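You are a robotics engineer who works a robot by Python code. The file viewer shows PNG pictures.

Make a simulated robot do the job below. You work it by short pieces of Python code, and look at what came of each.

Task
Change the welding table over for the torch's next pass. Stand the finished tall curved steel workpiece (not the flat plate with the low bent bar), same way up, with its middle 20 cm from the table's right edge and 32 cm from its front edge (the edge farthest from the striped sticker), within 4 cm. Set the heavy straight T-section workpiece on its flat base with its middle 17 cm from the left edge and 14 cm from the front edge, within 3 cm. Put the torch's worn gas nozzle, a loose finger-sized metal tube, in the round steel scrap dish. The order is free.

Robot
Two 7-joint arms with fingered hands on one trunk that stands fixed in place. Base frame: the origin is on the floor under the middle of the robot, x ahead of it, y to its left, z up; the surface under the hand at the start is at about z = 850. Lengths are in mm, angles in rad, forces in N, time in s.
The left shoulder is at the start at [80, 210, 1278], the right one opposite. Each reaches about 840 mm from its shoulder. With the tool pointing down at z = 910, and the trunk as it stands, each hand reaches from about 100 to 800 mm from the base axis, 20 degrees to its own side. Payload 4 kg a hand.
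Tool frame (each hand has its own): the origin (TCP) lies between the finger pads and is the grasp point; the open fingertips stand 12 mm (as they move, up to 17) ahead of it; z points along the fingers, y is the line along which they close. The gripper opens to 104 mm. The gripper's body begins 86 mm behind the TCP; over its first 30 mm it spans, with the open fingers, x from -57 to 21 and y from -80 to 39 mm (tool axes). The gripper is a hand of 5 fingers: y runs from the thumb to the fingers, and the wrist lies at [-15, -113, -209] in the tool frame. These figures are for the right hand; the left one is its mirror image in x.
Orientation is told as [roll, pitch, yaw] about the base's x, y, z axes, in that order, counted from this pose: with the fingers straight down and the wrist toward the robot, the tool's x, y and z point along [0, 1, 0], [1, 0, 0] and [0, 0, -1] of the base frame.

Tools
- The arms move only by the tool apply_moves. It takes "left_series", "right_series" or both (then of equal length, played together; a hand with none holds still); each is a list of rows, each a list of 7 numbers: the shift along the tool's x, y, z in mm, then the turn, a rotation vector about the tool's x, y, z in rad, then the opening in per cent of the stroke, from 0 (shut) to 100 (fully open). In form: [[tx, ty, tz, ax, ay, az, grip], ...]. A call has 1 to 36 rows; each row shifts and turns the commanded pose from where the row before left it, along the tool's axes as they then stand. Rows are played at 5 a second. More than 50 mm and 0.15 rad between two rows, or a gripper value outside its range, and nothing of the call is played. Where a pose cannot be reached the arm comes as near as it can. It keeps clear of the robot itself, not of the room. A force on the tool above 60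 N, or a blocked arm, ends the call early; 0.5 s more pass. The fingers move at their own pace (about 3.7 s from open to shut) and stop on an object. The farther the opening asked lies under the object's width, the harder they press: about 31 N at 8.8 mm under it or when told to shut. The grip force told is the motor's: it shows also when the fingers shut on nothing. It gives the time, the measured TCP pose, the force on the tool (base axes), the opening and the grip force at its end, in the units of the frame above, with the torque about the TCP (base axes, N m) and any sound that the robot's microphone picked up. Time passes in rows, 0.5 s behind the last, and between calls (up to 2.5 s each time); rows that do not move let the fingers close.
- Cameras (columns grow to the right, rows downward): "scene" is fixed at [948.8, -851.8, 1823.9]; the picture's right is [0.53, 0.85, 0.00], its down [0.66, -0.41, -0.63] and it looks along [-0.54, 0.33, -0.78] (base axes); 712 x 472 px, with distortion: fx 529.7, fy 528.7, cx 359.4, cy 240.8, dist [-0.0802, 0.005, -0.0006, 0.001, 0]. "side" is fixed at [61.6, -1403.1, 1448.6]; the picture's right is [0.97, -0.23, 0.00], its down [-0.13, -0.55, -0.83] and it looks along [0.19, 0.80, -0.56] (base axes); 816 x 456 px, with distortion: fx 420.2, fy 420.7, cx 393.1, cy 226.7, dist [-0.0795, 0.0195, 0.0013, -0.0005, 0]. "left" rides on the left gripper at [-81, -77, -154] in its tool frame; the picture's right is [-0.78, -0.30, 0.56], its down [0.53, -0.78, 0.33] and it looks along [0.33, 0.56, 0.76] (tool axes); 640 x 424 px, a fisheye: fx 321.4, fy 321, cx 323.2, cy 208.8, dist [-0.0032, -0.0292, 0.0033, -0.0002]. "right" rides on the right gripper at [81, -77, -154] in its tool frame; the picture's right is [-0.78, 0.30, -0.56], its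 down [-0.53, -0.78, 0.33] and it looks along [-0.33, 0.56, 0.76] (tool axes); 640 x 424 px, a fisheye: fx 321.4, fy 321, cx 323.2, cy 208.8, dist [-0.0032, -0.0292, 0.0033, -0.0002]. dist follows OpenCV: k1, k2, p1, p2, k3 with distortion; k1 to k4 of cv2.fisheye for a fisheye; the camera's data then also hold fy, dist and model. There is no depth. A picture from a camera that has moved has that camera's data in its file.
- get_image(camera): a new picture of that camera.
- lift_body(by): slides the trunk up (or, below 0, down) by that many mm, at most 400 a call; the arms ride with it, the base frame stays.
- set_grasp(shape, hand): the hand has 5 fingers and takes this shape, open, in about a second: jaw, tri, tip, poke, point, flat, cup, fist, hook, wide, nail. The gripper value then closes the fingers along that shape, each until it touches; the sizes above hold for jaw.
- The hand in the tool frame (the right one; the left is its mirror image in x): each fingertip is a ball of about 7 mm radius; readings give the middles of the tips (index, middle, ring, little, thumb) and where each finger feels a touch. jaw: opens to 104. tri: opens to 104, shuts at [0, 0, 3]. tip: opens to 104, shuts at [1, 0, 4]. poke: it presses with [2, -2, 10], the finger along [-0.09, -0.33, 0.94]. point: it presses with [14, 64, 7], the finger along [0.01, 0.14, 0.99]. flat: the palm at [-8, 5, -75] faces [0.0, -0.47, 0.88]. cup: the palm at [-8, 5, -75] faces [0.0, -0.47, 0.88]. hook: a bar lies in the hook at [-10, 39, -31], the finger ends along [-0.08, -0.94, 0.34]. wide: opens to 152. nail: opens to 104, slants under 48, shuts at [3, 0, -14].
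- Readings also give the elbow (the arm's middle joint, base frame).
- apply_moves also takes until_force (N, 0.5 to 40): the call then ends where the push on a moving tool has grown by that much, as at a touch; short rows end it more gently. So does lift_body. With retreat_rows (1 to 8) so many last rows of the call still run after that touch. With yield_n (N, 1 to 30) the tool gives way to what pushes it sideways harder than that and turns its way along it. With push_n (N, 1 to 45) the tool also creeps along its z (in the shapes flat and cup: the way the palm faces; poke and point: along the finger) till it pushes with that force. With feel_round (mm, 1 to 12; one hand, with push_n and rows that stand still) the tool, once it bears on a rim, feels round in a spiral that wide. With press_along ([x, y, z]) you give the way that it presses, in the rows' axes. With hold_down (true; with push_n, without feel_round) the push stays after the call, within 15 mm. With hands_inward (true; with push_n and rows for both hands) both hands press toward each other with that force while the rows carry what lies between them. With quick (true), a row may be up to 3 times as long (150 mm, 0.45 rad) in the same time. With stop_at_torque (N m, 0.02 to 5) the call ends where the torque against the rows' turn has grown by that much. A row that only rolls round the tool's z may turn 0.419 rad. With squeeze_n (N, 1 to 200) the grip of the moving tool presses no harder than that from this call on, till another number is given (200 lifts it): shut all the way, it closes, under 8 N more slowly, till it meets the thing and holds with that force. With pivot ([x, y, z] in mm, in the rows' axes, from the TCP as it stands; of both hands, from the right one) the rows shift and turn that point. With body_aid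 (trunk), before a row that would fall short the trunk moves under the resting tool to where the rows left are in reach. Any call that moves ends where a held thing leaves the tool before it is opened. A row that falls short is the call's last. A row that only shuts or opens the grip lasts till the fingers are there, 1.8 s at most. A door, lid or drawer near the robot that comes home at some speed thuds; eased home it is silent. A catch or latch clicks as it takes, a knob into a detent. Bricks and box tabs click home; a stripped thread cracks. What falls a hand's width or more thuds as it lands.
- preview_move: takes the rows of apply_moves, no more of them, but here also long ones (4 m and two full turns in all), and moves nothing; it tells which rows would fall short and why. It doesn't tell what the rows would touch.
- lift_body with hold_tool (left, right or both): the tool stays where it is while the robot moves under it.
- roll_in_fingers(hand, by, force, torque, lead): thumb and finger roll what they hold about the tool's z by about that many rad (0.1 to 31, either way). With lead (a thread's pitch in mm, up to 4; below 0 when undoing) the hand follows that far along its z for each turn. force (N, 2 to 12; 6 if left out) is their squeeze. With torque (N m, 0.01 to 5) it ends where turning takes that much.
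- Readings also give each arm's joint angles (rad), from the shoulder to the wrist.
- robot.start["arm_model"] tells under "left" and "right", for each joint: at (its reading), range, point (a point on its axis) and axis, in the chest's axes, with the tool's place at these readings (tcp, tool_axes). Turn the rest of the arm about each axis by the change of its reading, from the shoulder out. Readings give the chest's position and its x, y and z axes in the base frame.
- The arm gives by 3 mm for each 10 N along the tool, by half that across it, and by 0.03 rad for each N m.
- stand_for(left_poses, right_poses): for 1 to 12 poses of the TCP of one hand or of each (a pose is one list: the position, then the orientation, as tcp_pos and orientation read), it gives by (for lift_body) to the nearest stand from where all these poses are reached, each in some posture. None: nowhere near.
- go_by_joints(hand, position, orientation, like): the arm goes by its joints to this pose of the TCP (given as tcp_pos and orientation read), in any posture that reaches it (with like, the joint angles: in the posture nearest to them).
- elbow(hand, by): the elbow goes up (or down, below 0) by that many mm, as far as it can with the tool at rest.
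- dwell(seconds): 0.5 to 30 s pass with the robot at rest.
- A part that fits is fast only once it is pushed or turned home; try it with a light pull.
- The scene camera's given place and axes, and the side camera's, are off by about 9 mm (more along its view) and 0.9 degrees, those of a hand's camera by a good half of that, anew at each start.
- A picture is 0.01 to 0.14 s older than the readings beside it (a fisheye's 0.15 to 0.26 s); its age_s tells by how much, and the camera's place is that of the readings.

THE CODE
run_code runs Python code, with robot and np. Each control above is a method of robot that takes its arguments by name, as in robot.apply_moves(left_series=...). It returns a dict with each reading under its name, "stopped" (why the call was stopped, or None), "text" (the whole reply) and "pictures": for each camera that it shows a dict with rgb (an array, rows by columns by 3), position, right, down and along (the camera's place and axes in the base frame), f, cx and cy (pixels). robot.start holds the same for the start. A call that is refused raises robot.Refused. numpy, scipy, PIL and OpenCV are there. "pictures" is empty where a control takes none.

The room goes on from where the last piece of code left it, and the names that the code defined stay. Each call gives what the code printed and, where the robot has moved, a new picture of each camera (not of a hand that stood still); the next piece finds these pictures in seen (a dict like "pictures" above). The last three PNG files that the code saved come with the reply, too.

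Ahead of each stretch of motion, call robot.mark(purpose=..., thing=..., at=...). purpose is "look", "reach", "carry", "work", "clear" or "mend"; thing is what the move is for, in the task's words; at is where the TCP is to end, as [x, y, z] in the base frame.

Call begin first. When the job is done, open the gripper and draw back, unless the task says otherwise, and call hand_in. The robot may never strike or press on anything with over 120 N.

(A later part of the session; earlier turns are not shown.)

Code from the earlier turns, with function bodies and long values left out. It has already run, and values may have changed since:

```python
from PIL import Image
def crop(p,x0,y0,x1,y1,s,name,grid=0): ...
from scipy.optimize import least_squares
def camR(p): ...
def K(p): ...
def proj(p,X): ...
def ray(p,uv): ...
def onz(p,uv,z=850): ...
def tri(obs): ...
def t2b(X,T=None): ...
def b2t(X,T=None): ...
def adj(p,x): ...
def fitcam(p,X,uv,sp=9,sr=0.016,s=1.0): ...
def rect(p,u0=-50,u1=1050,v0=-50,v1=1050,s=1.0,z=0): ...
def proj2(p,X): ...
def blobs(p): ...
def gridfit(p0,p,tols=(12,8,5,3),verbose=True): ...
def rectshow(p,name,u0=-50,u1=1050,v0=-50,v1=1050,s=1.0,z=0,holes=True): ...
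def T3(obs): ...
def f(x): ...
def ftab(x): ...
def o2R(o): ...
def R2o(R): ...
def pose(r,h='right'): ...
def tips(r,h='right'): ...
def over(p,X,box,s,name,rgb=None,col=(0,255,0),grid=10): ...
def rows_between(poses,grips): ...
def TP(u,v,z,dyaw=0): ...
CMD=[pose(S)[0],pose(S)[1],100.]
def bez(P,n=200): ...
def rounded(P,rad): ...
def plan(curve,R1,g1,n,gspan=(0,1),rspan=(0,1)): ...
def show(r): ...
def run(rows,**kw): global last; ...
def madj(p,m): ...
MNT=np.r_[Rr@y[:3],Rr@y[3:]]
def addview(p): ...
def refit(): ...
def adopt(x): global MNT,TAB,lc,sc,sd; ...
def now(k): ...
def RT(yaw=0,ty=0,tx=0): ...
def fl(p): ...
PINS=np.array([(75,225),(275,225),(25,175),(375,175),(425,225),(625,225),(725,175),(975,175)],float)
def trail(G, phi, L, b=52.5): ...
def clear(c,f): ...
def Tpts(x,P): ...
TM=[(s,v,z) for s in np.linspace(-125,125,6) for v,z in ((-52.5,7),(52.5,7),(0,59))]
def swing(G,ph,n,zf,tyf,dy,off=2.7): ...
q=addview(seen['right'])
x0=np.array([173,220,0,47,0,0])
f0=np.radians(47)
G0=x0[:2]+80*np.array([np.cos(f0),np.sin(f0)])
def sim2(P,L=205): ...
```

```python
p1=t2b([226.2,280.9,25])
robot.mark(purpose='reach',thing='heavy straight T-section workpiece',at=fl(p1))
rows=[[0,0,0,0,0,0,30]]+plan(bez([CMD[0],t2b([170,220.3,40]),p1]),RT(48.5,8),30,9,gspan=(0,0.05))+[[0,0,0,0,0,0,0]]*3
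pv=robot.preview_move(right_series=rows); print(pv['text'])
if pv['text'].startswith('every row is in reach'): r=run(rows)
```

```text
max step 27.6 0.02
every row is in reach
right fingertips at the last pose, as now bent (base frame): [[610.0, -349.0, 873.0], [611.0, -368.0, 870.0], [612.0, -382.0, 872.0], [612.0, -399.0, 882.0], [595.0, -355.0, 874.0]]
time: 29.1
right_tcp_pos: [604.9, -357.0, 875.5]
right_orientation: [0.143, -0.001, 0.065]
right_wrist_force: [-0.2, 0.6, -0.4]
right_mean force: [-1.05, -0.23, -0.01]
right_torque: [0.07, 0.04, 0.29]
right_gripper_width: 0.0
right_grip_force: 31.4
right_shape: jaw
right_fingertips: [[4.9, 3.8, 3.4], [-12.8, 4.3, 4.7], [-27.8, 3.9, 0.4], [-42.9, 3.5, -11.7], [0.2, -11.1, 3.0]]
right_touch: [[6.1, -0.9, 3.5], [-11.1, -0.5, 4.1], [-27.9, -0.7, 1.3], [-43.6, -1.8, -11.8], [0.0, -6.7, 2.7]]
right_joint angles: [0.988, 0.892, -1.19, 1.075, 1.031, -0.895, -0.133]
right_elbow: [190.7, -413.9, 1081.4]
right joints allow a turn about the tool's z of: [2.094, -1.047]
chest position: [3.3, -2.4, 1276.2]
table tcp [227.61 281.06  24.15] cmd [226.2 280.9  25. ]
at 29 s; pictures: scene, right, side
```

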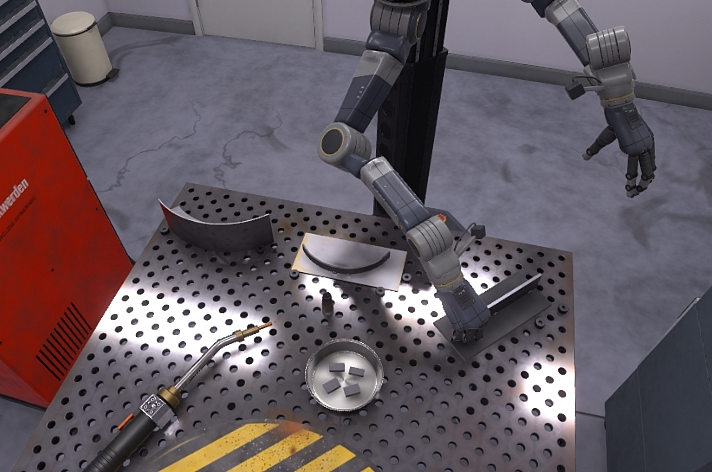

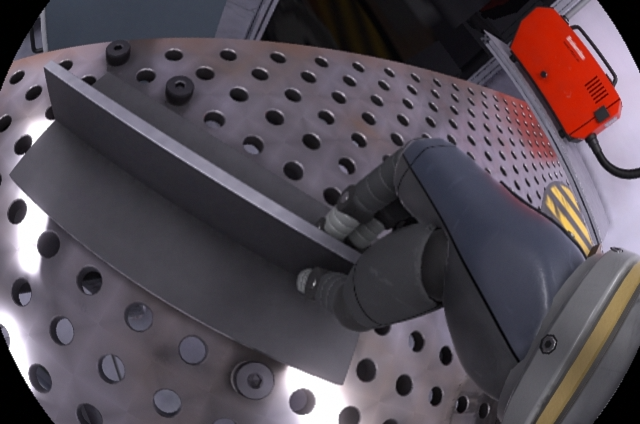

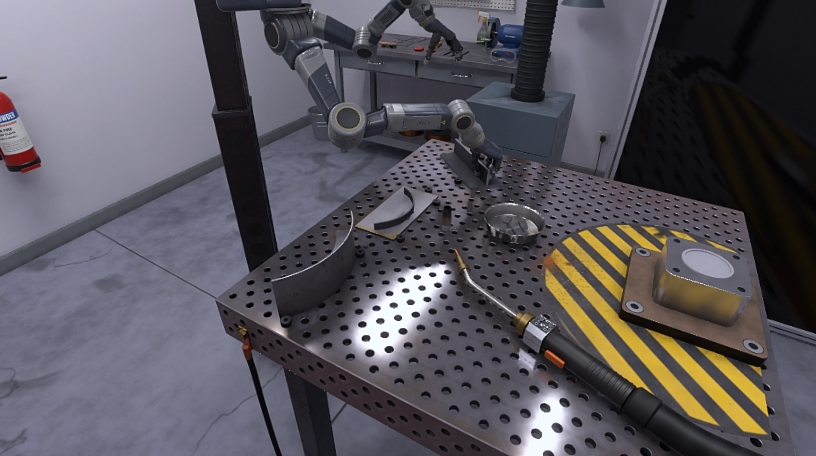

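```python
robot.mark(purpose='carry',thing='heavy straight T-section workpiece',at=fl(t2b([251,141,30])))
r=run(plan(bez([CMD[0],t2b([223.5,278.5,60])]),RT(48.5,0.5),0,9))
q=addview(seen['right'])
x0=np.array([175,222,17.5,47,-8,0])
over(q,Tpts(x0,TM),(0,30,440,424),3,'a.png',grid=20)
over(now('scene'),Tpts(x0,TM),(420,260,580,370),8,'b.png')
```

```text
max step 5.8 0.022
time: 31.3
right_tcp_pos: [603.7, -351.4, 910.5]
right_orientation: [0.011, 0.001, 0.072]
right_wrist_force: [-0.5, 1.9, -15.3]
right_torque: [-0.03, -0.06, 0.23]
right_gripper_width: 0.0
right_grip_force: 30.8
right_shape: jaw
right_fingertips: [[6.0, 3.9, 3.0], [-12.8, 4.0, 3.4], [-28.5, 3.3, -0.5], [-41.9, 1.5, -11.3], [-0.7, -11.8, 2.6]]
right_touch: [[5.6, 0.2, 3.2], [-12.8, -1.7, 2.8], [-27.1, -2.3, -0.2], [-41.7, -3.6, -11.7], [-0.1, -7.2, 3.1]]
right_joint angles: [0.998, 0.932, -1.227, 1.234, 0.85, -0.979, 0.031]
right_elbow: [192.2, -418.1, 1093.9]
right joints allow a turn about the tool's z of: [2.269, -1.222]
chest position: [5.7, -2.4, 1275.7]
table tcp [224.49 276.25  59.15] cmd [223.5 278.5  60. ]
19 19 rms 0.13 [ 1.41 -1.92 -4.88] [-0.54 -0.39 -0.08] [13.86 15.18]
at 31 s; pictures: scene, right, side, a.png, b.png
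```

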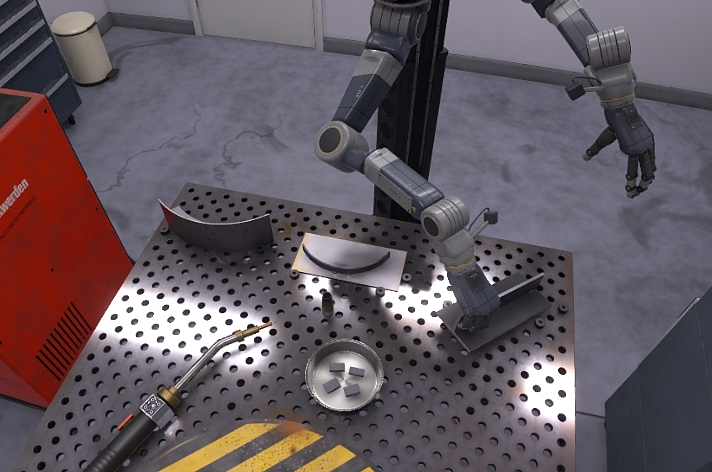

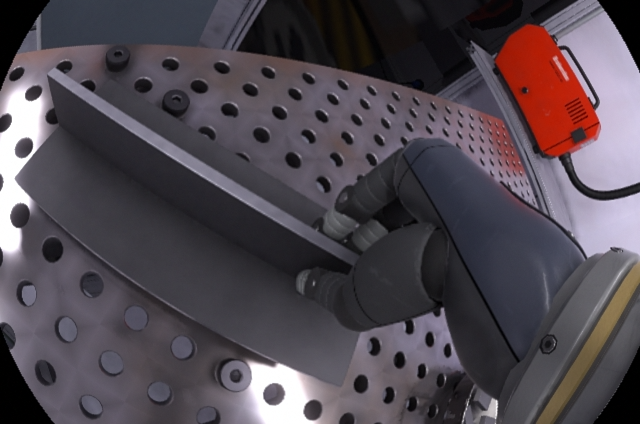

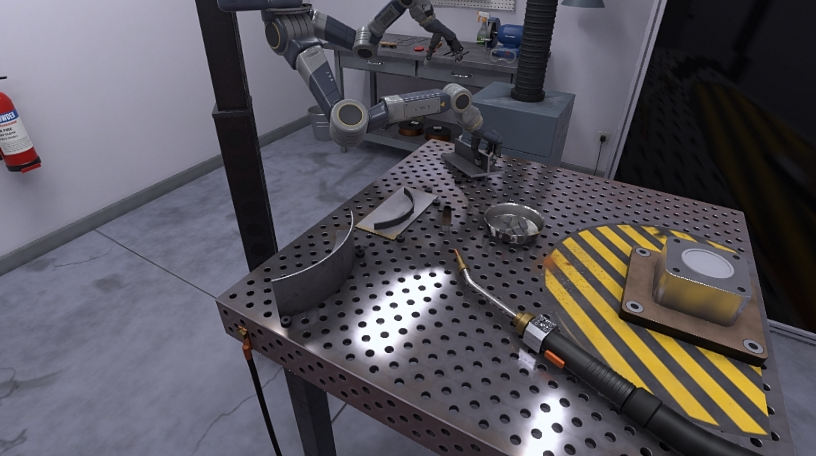

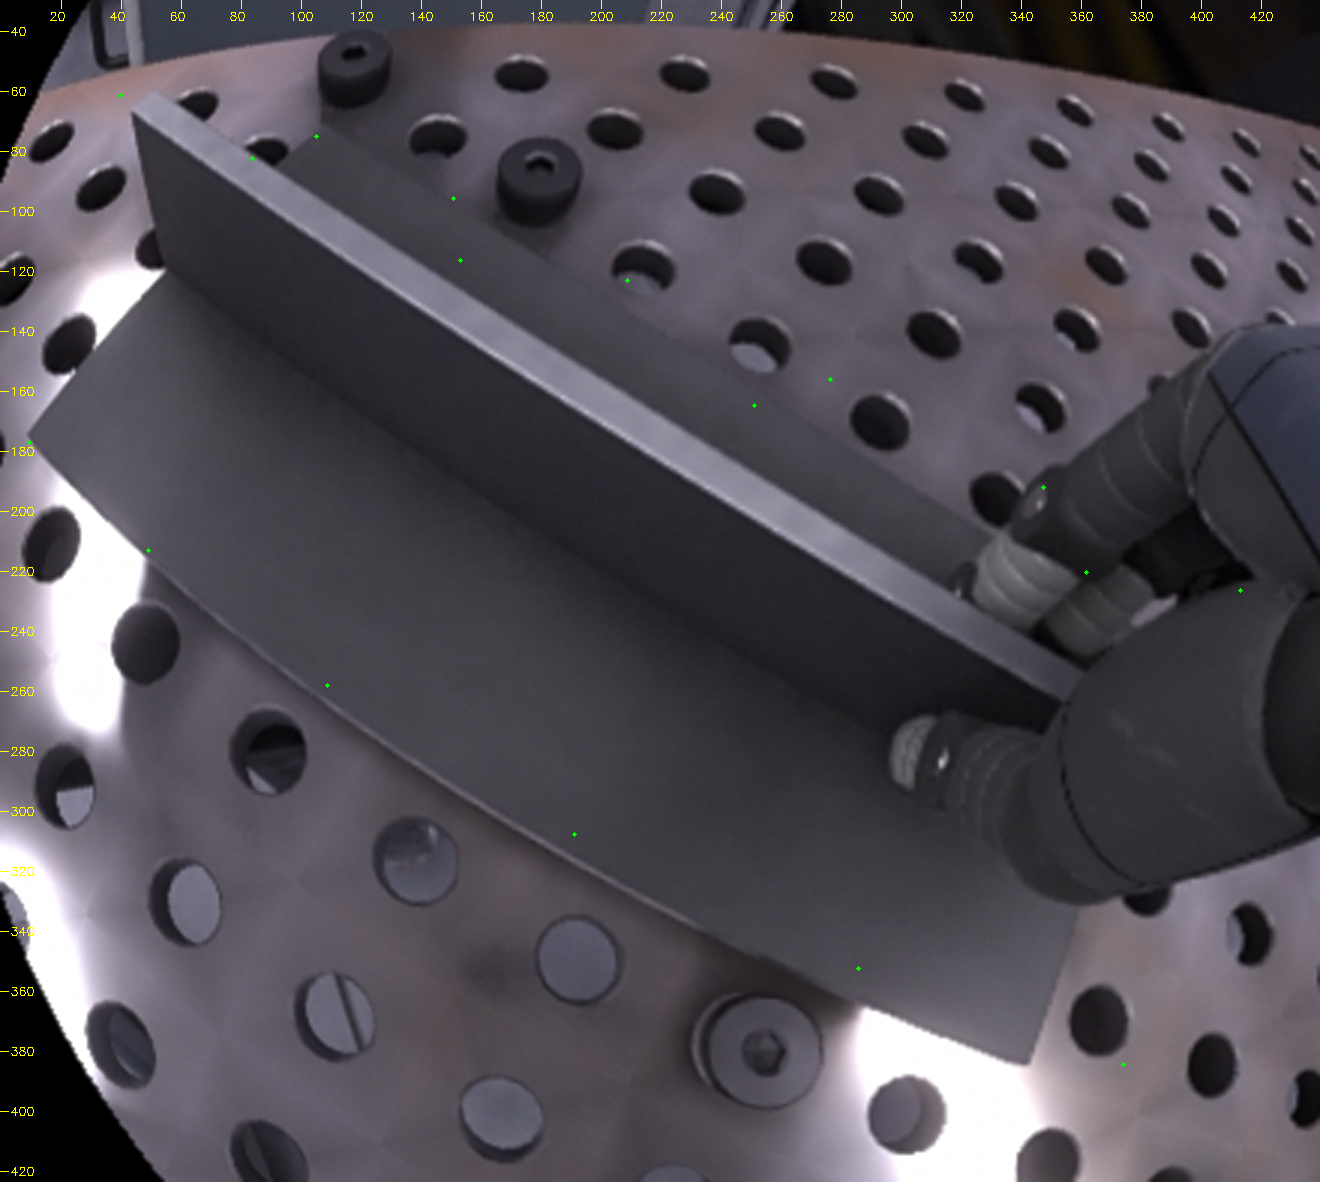

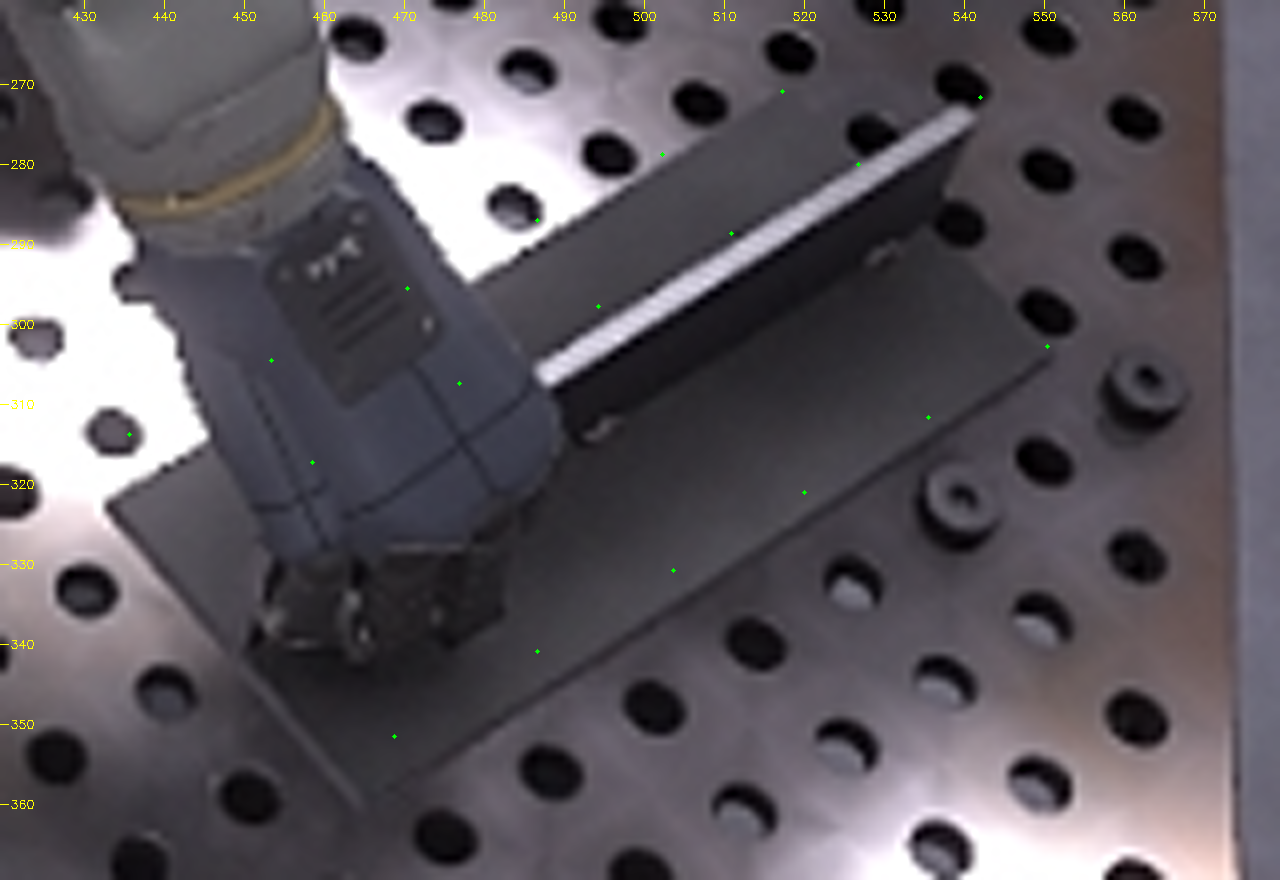

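```python
q=addview(seen['right'])
x0=np.array([174,221,19.5,47,-9,0])
over(q,Tpts(x0,TM),(0,30,440,424),3,'a.png',grid=20)
over(now('scene'),Tpts(x0,TM),(420,260,580,370),8,'b.png')
f0=np.radians(46.5); G0=np.array([223.5,278.5])-4*np.array([-np.sin(f0),np.cos(f0)])
for P in [[(288,262),(345,130),(247,137)],[(285,258),(342,125),(247,136)]]: sim2([G0]+P,197)
```

```text
20 20 rms 0.22 [ 2.28 -2.72 -4.07] [-0.58 -0.29 -0.07] [13.66 15.21]
centre [175.   137.38] phi -0.3 clear [23.59 24.65 14.2  63.8 ] under [   nan 170.41    nan 250.76] minclear [ 11.39 -62.75  14.2    2.73]
centre [175.   135.69] phi 0.2 clear [26.23 25.38 13.83 64.16] under [   nan 172.72    nan    nan] minclear [ 11.39 -63.2   13.83   5.61]
at 31 s; pictures: a.png, b.png
```

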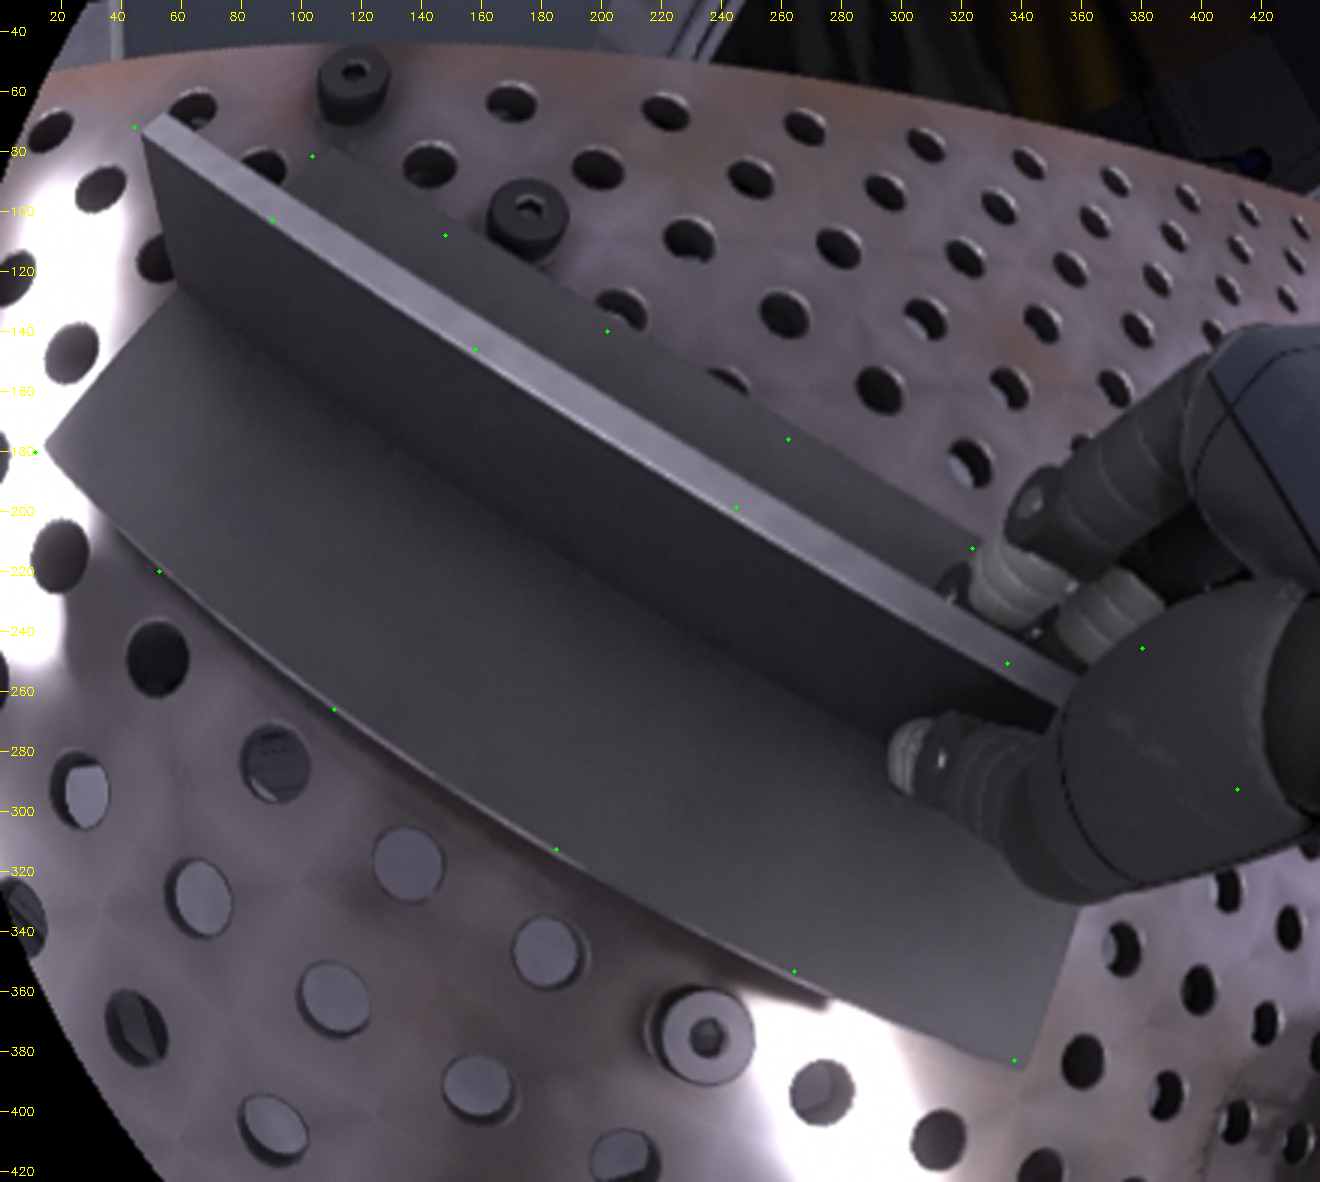

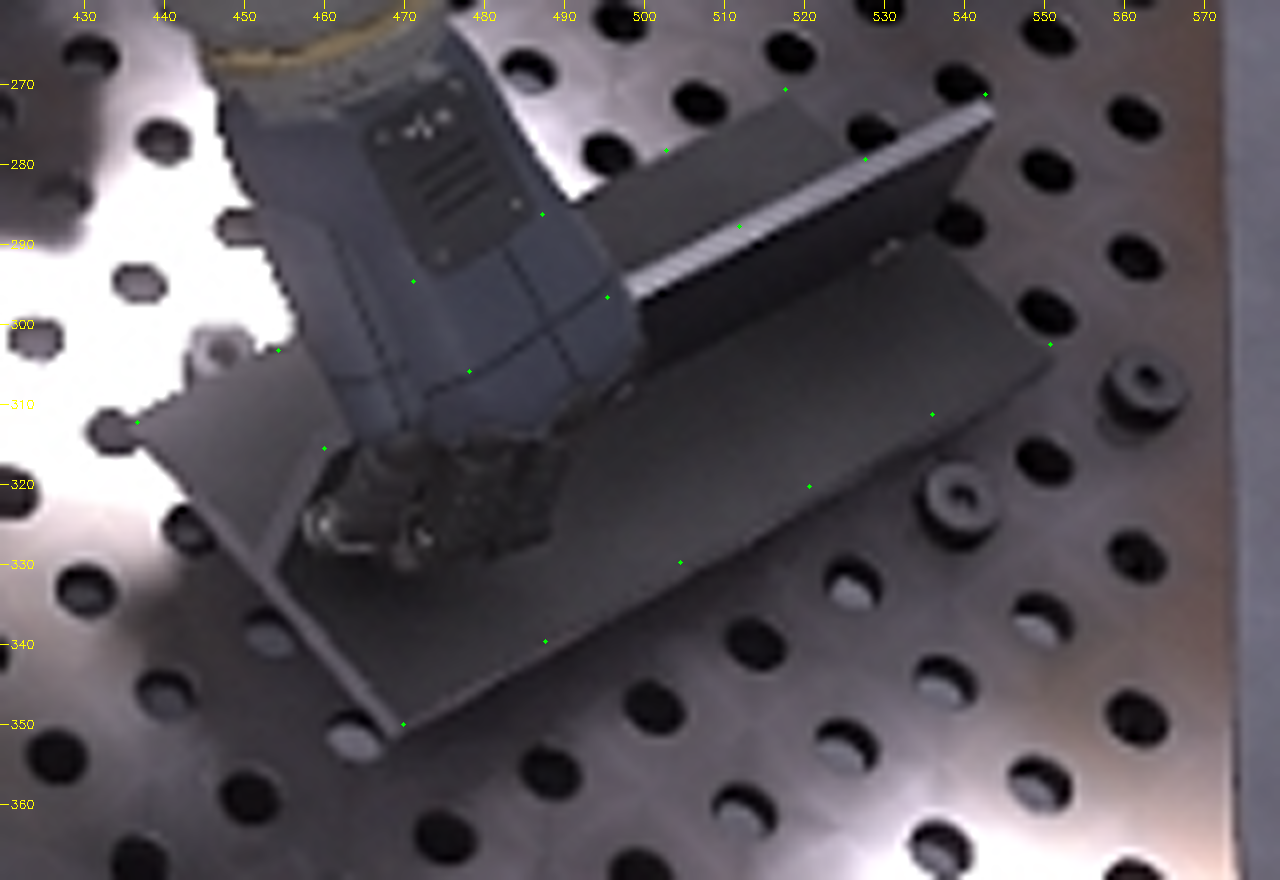

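```python
G,ph=sim2([G0,(285,258),(342,125),(246,136.5)],196)
rows=swing(G,ph,20,lambda s:60-6*max(0,(s-0.7)/0.3),lambda s:0.5+1.7*max(0,(s-0.7)/0.3),2.0,off=4)
pv=robot.preview_move(right_series=rows); print(pv['text'])
if pv['text'].startswith('every row is in reach'): r=run(rows)
```

```text
centre [175.  136.3] phi 0.2 clear [25.49 24.92 13.89 64.11] under [   nan 171.86    nan    nan] minclear [ 11.39 -63.24  13.89   4.78]
every row is in reach
right fingertips at the last pose, as now bent (base frame): [[499.0, -268.0, 902.0], [486.0, -282.0, 901.0], [475.0, -293.0, 903.0], [464.0, -303.0, 915.0], [483.0, -262.0, 902.0]]
time: 35.7
right_tcp_pos: [491.3, -271.1, 904.6]
right_orientation: [0.037, -0.003, -0.751]
right_wrist_force: [-2.9, -0.5, -14.7]
right_torque: [-0.02, -0.1, 0.05]
right_gripper_width: 0.0
right_grip_force: 30.9
right_shape: jaw
right_fingertips: [[6.4, 4.9, 3.9], [-10.1, 3.8, 4.0], [-27.8, -0.7, 0.1], [-41.8, 0.6, -11.5], [-0.7, -9.9, 3.3]]
right_touch: [[6.5, 1.4, 4.7], [-9.3, -1.5, 4.4], [-26.9, -3.9, -0.1], -, [-0.3, -6.5, 2.8]]
right_joint angles: [1.021, 0.508, -1.347, 1.77, -0.072, -1.555, 1.133]
right_elbow: [136.0, -337.8, 1012.4]
right joints allow a turn about the tool's z of: [0.698, -4.014]
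chest position: [4.3, -3.1, 1277.9]
table tcp [247.05 139.97  53.25] cmd [245.99 140.5   54.  ]
at 36 s; pictures: scene, right, side
```

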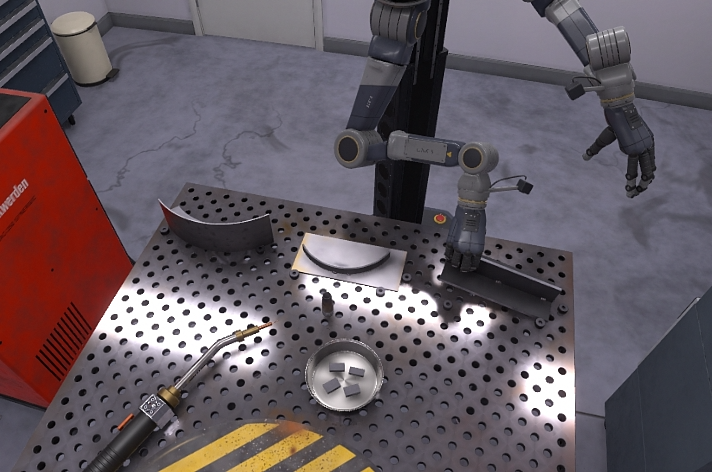

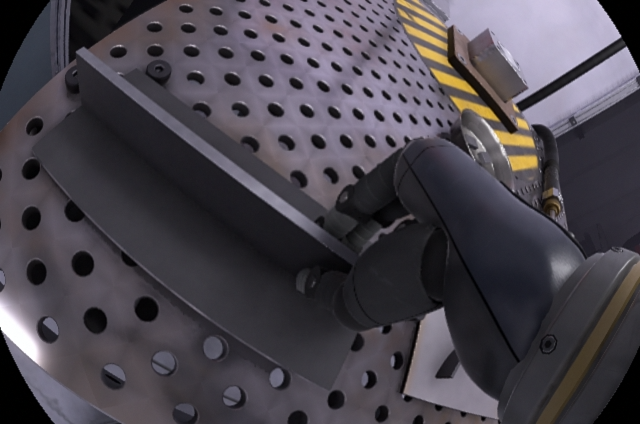

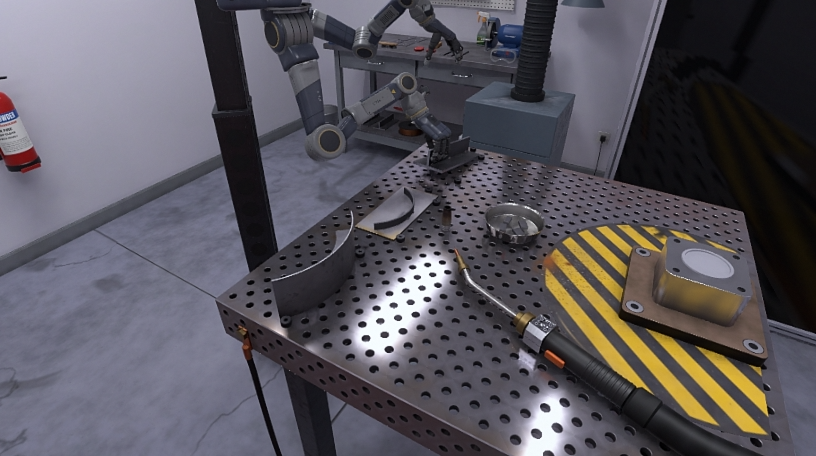

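```python
q=addview(seen['right'])
def fitT(obs,x0):
    f=lambda x: np.concatenate([proj(p,Tpts(x,[P]))[0]-uv for p,P,uv in obs]+[[x[5]/1.0]])
    r_=least_squares(f,x0); print(r_.x,r_.fun.round(1)); return r_.x
x0=fitT([(q,(-125,0,59),(82,49)),(q,(-125,-52.5,7),(32,150)),(q,(125,-52.5,7),(331,389)),(now('scene'),(-125,0,59),(561.5,288.5))],[172,145,15,-4,-7,0])
over(q,Tpts(x0,TM),(0,30,440,424),3,'a.png',grid=20)
over(now('scene'),Tpts(x0,TM),(420,230,580,340),8,'b.png')
print(clear(x0[:2],np.radians(x0[3])))
```

```text
32 32 rms 0.23 [-2.52 -1.44 -2.  ] [-0.57  0.16 -0.03] [13.25 15.57]
[176.36 145.2   16.15  -7.37  -6.67  -0.82] [-1.   0.2  0.7 -0.8  0.   0.  -1.5 -0.3 -0.8]
[ 2.63 28.3  17.93 57.22]
at 36 s; pictures: a.png, b.png
```

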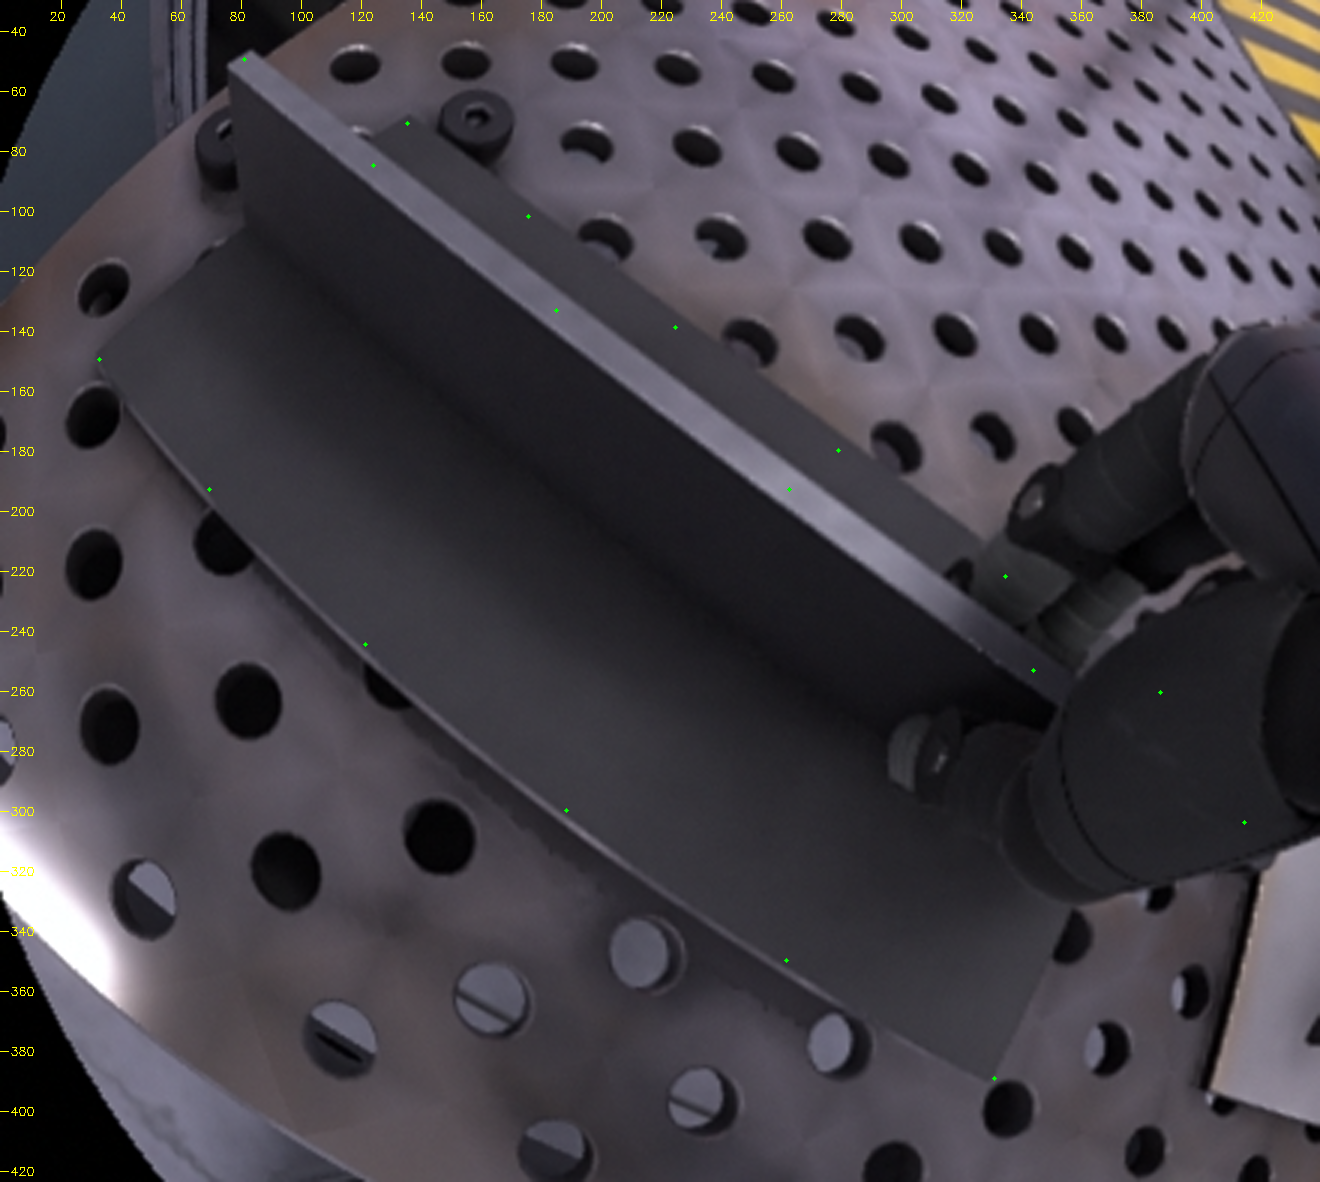

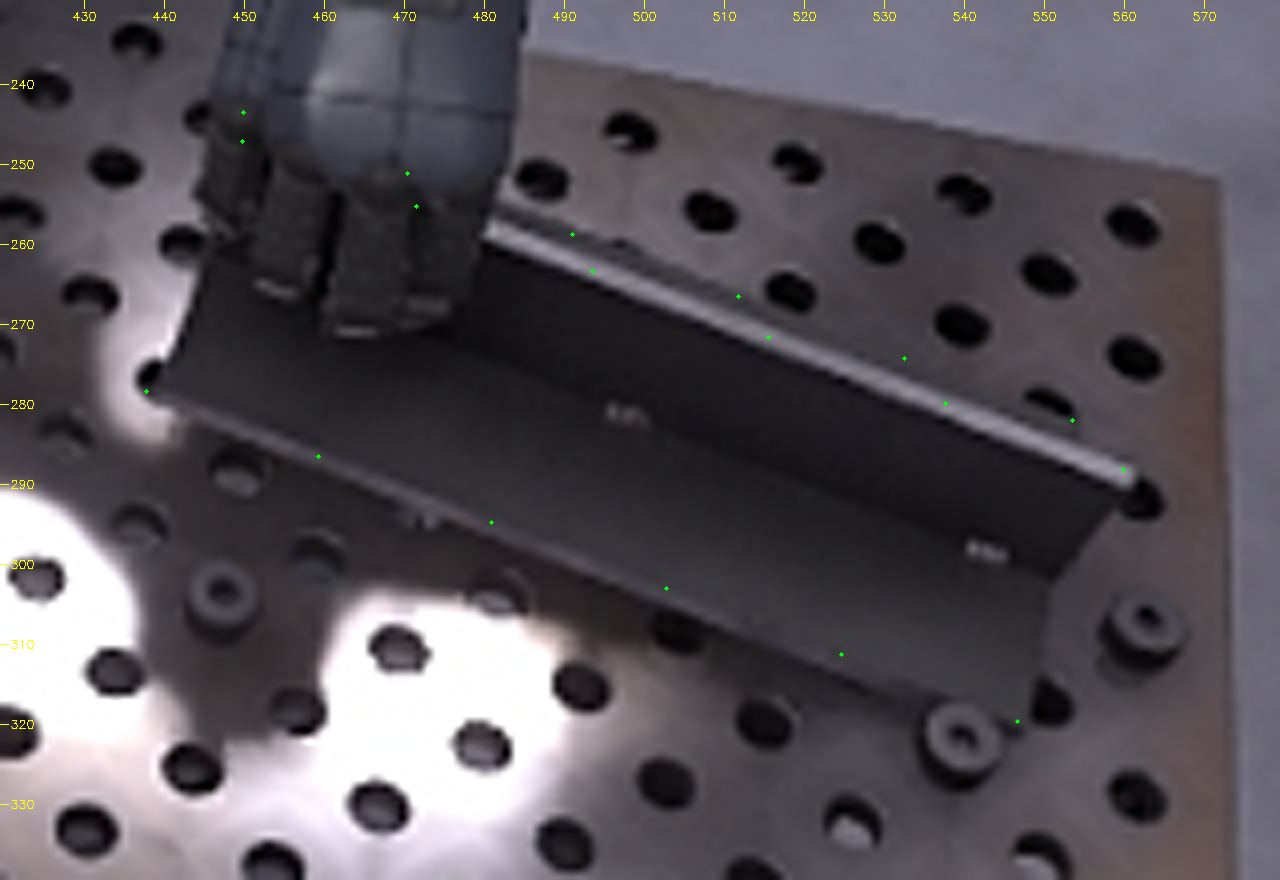

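```python
r=run(plan(bez([CMD[0],t2b([249,139.5,25.5])]),RT(-1,9),0,8))
```

```text
max step 5.3 0.024
time: 37.6
right_tcp_pos: [488.6, -270.2, 876.6]
right_orientation: [0.159, -0.001, -0.8]
right_wrist_force: [-2.0, 0.7, -12.2]
right_torque: [-0.06, -0.12, 0.02]
right_gripper_width: 0.0
right_grip_force: 31.5
right_shape: jaw
right_fingertips: [[6.4, 4.9, 3.9], [-11.2, 3.2, 4.3], [-25.8, 2.2, -0.8], [-41.8, 0.6, -11.5], [-0.7, -9.9, 3.3]]
right_touch: [[7.2, 0.8, 4.1], [-11.1, -0.7, 4.6], [-26.4, -3.6, -0.1], -, [-0.3, -6.7, 1.8]]
right_joint angles: [1.21, 0.367, -1.438, 1.766, -0.143, -1.374, 1.152]
right_elbow: [98.4, -315.1, 994.7]
right joints allow a turn about the tool's z of: [1.047, -4.014]
chest position: [5.3, -0.7, 1278.8]
table tcp [248.32 137.42  25.25] cmd [249.  139.5  25.5]
at 38 s; pictures: scene, right, side
```

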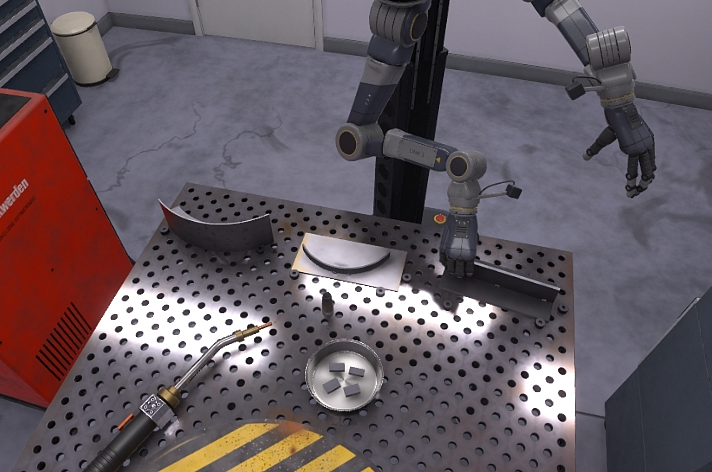

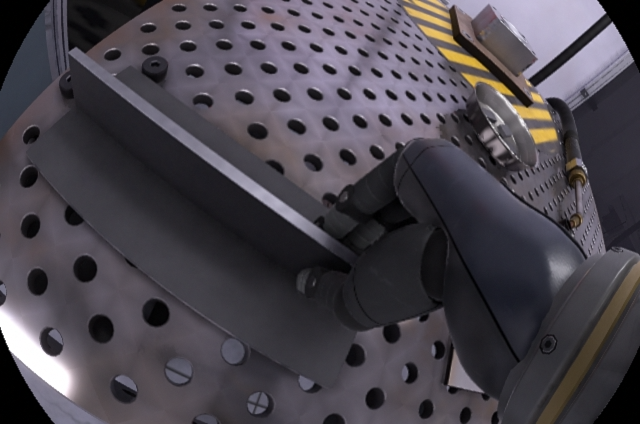

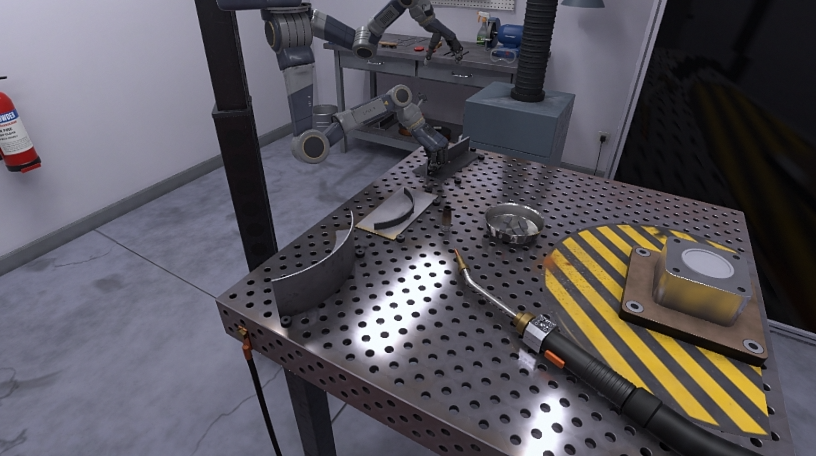

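```python
r=run(plan(bez([CMD[0],t2b([249.5,139.5,22])]),RT(-1,9),0,2)+[[0,0,0,0,0,0,0]])
if r['right_wrist_force'][2]>-10.5:
    robot.mark(purpose='clear',thing='heavy straight T-section workpiece',at=fl(t2b([275,139,95])))
    pN=t2b([522.5,301,88])
    rows=plan(rounded([CMD[0],t2b([262,138.5,125]),t2b([522.5,301,125]),pN],[60,60]),RT(0,0),50,17,gspan=(0,0.01),rspan=(0.2,0.9))
    r=run([[0,0,0,0,0,0,30]])
    robot.mark(purpose='reach',thing='worn gas nozzle',at=fl(t2b([522.5,301,41])))
    pv=robot.preview_move(right_series=rows); print(pv['text'])
    if pv['text'].startswith('every row is in reach'): r=run(rows)
```

```text
max step 1.8 0.0
time: 38.3
right_tcp_pos: [488.9, -270.6, 876.2]
right_orientation: [0.159, -0.003, -0.8]
right_wrist_force: [-1.7, 2.1, -5.8]
right_torque: [-0.02, -0.07, 0.04]
right_gripper_width: 0.0
right_grip_force: 31.1
right_shape: jaw
right_fingertips: [[6.4, 4.9, 3.9], [-11.2, 3.2, 4.3], [-25.7, 1.2, -1.6], [-41.8, 0.6, -11.5], [-0.7, -9.9, 3.3]]
right_touch: [[6.1, 1.6, 4.0], [-10.5, -0.5, 3.9], [-26.3, -3.0, -1.3], -, [-1.0, -7.1, 2.2]]
right_joint angles: [1.206, 0.368, -1.435, 1.759, -0.143, -1.368, 1.152]
right_elbow: [98.4, -315.1, 994.7]
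right joints allow a turn about the tool's z of: [1.047, -4.014]
chest position: [4.3, -0.5, 1277.6]
table tcp [248.39 137.92  24.85] cmd [249.5 139.5  22. ]
max step 36.2 0.02
time: 40.8
right_tcp_pos: [489.0, -269.9, 878.5]
right_orientation: [0.159, -0.001, -0.8]
right_wrist_force: [0.4, 0.3, -0.7]
right_mean force: [-0.77, -0.44, -2.37]
right_torque: [-0.02, 0.0, 0.02]
right_gripper_width: 31.3
right_grip_force: 0.1
right_shape: jaw
right_fingertips: [[6.1, 23.6, 3.6], [-11.7, 22.3, 4.0], [-28.5, 22.1, 0.1], [-41.9, 24.6, -12.0], [-0.1, -24.1, 2.7]]
right_joint angles: [1.197, 0.37, -1.426, 1.759, -0.14, -1.372, 1.152]
right_elbow: [98.5, -317.0, 994.3]
right joints allow a turn about the tool's z of: [1.047, -4.014]
chest position: [4.3, -0.7, 1277.5]
table tcp [247.83 137.49  27.15] cmd [249.5 139.5  22. ]
every row is in reach
right fingertips at the last pose, as now bent (base frame): [[431.0, -591.0, 934.0], [418.0, -603.0, 934.0], [407.0, -615.0, 938.0], [398.0, -627.0, 950.0], [393.0, -562.0, 935.0]]
time: 44.7
right_tcp_pos: [410.5, -579.6, 939.1]
right_orientation: [0.006, 0.0, -0.783]
right_wrist_force: [0.7, -0.4, 1.5]
right_torque: [0.0, 0.04, 0.0]
right_gripper_width: 50.8
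right_grip_force: 0.1
right_shape: jaw
right_fingertips: [[5.8, 32.5, 3.9], [-10.8, 32.7, 4.1], [-27.6, 34.0, -0.1], [-41.3, 36.3, -12.3], [0.0, -34.0, 2.5]]
right_joint angles: [1.607, 0.724, -1.075, 1.546, 0.445, -1.258, 0.349]
right_elbow: [54.6, -401.7, 1045.6]
right joints allow a turn about the tool's z of: [2.618, -2.269]
chest position: [2.3, -1.9, 1277.4]
table tcp [522.49 300.7   87.75] cmd [522.5 301.   88. ]
at 45 s; pictures: scene, right, side
```

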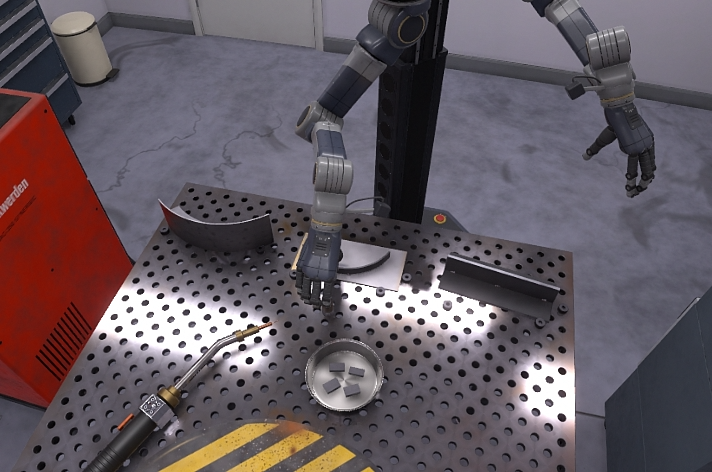

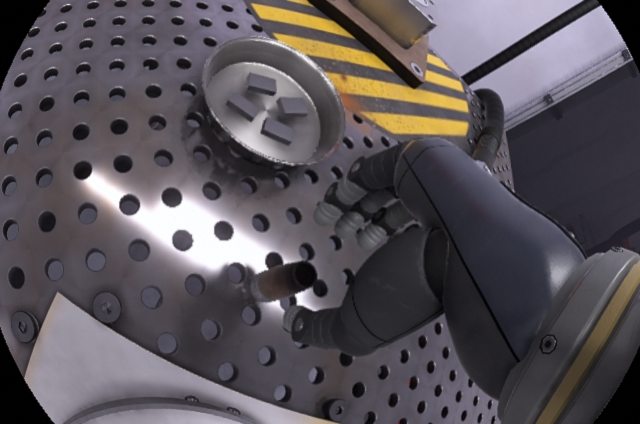

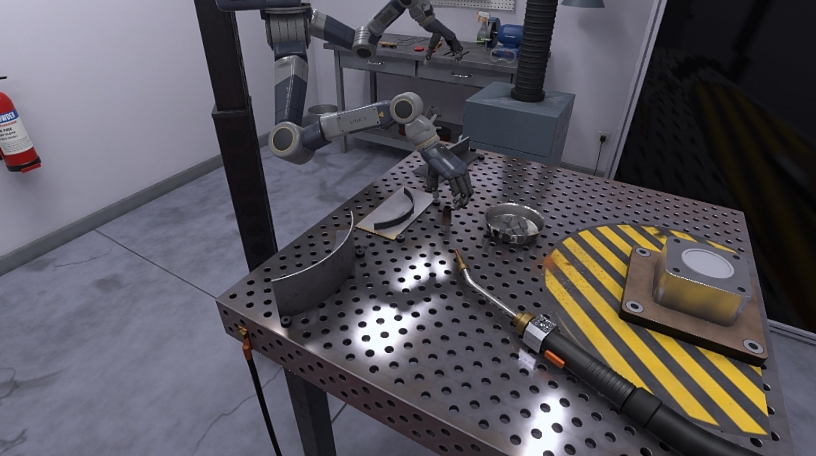

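```python
q=addview(seen['right']); x=refit(); adopt(x)
q,_=gridfit(seen['right'],madj(seen['right'],MNT))
print('tcp',b2t(last['right_tcp_pos']))
def circ(c,r_,n=16): return t2b([(c[0]+r_*np.cos(a),c[1]+r_*np.sin(a),c[2]) for a in np.linspace(0,2*np.pi,n,endpoint=False)])
over(q,np.r_[circ((525,300,0),11),circ((525,300,40),11),circ((525,300,66),8.5),tips(last)],(225,190,400,345),7,'a.png')
a=rectshow(now('scene'),None,380,525,375,520,5,z=9,holes=False); b=rectshow(q,None,380,525,375,520,5,z=9,holes=False)
Image.fromarray(np.concatenate([a,b],1)).save('b.png')
rectshow(now('scene'),'c.png',-20,340,-20,260,3.5,z=59,holes=False);
```

```text
24 24 rms 0.19 [-1.42 -1.41 -2.65] [-0.39  0.24  0.04] [14.08 14.99]
[566.14   0.46 850.31] -135.00677329179223 [0.88 0.62 1.32] mount [1.34 3.76 5.1 ] [-0.01  0.56 -0.15]
24 24 rms 0.19 [-2.55 -3.41 -3.7 ] [-0.39  0.24 -0.03] [14.08 14.99]
tcp [520.18 300.17  88.79]
at 45 s; pictures: a.png, b.png, c.png
```

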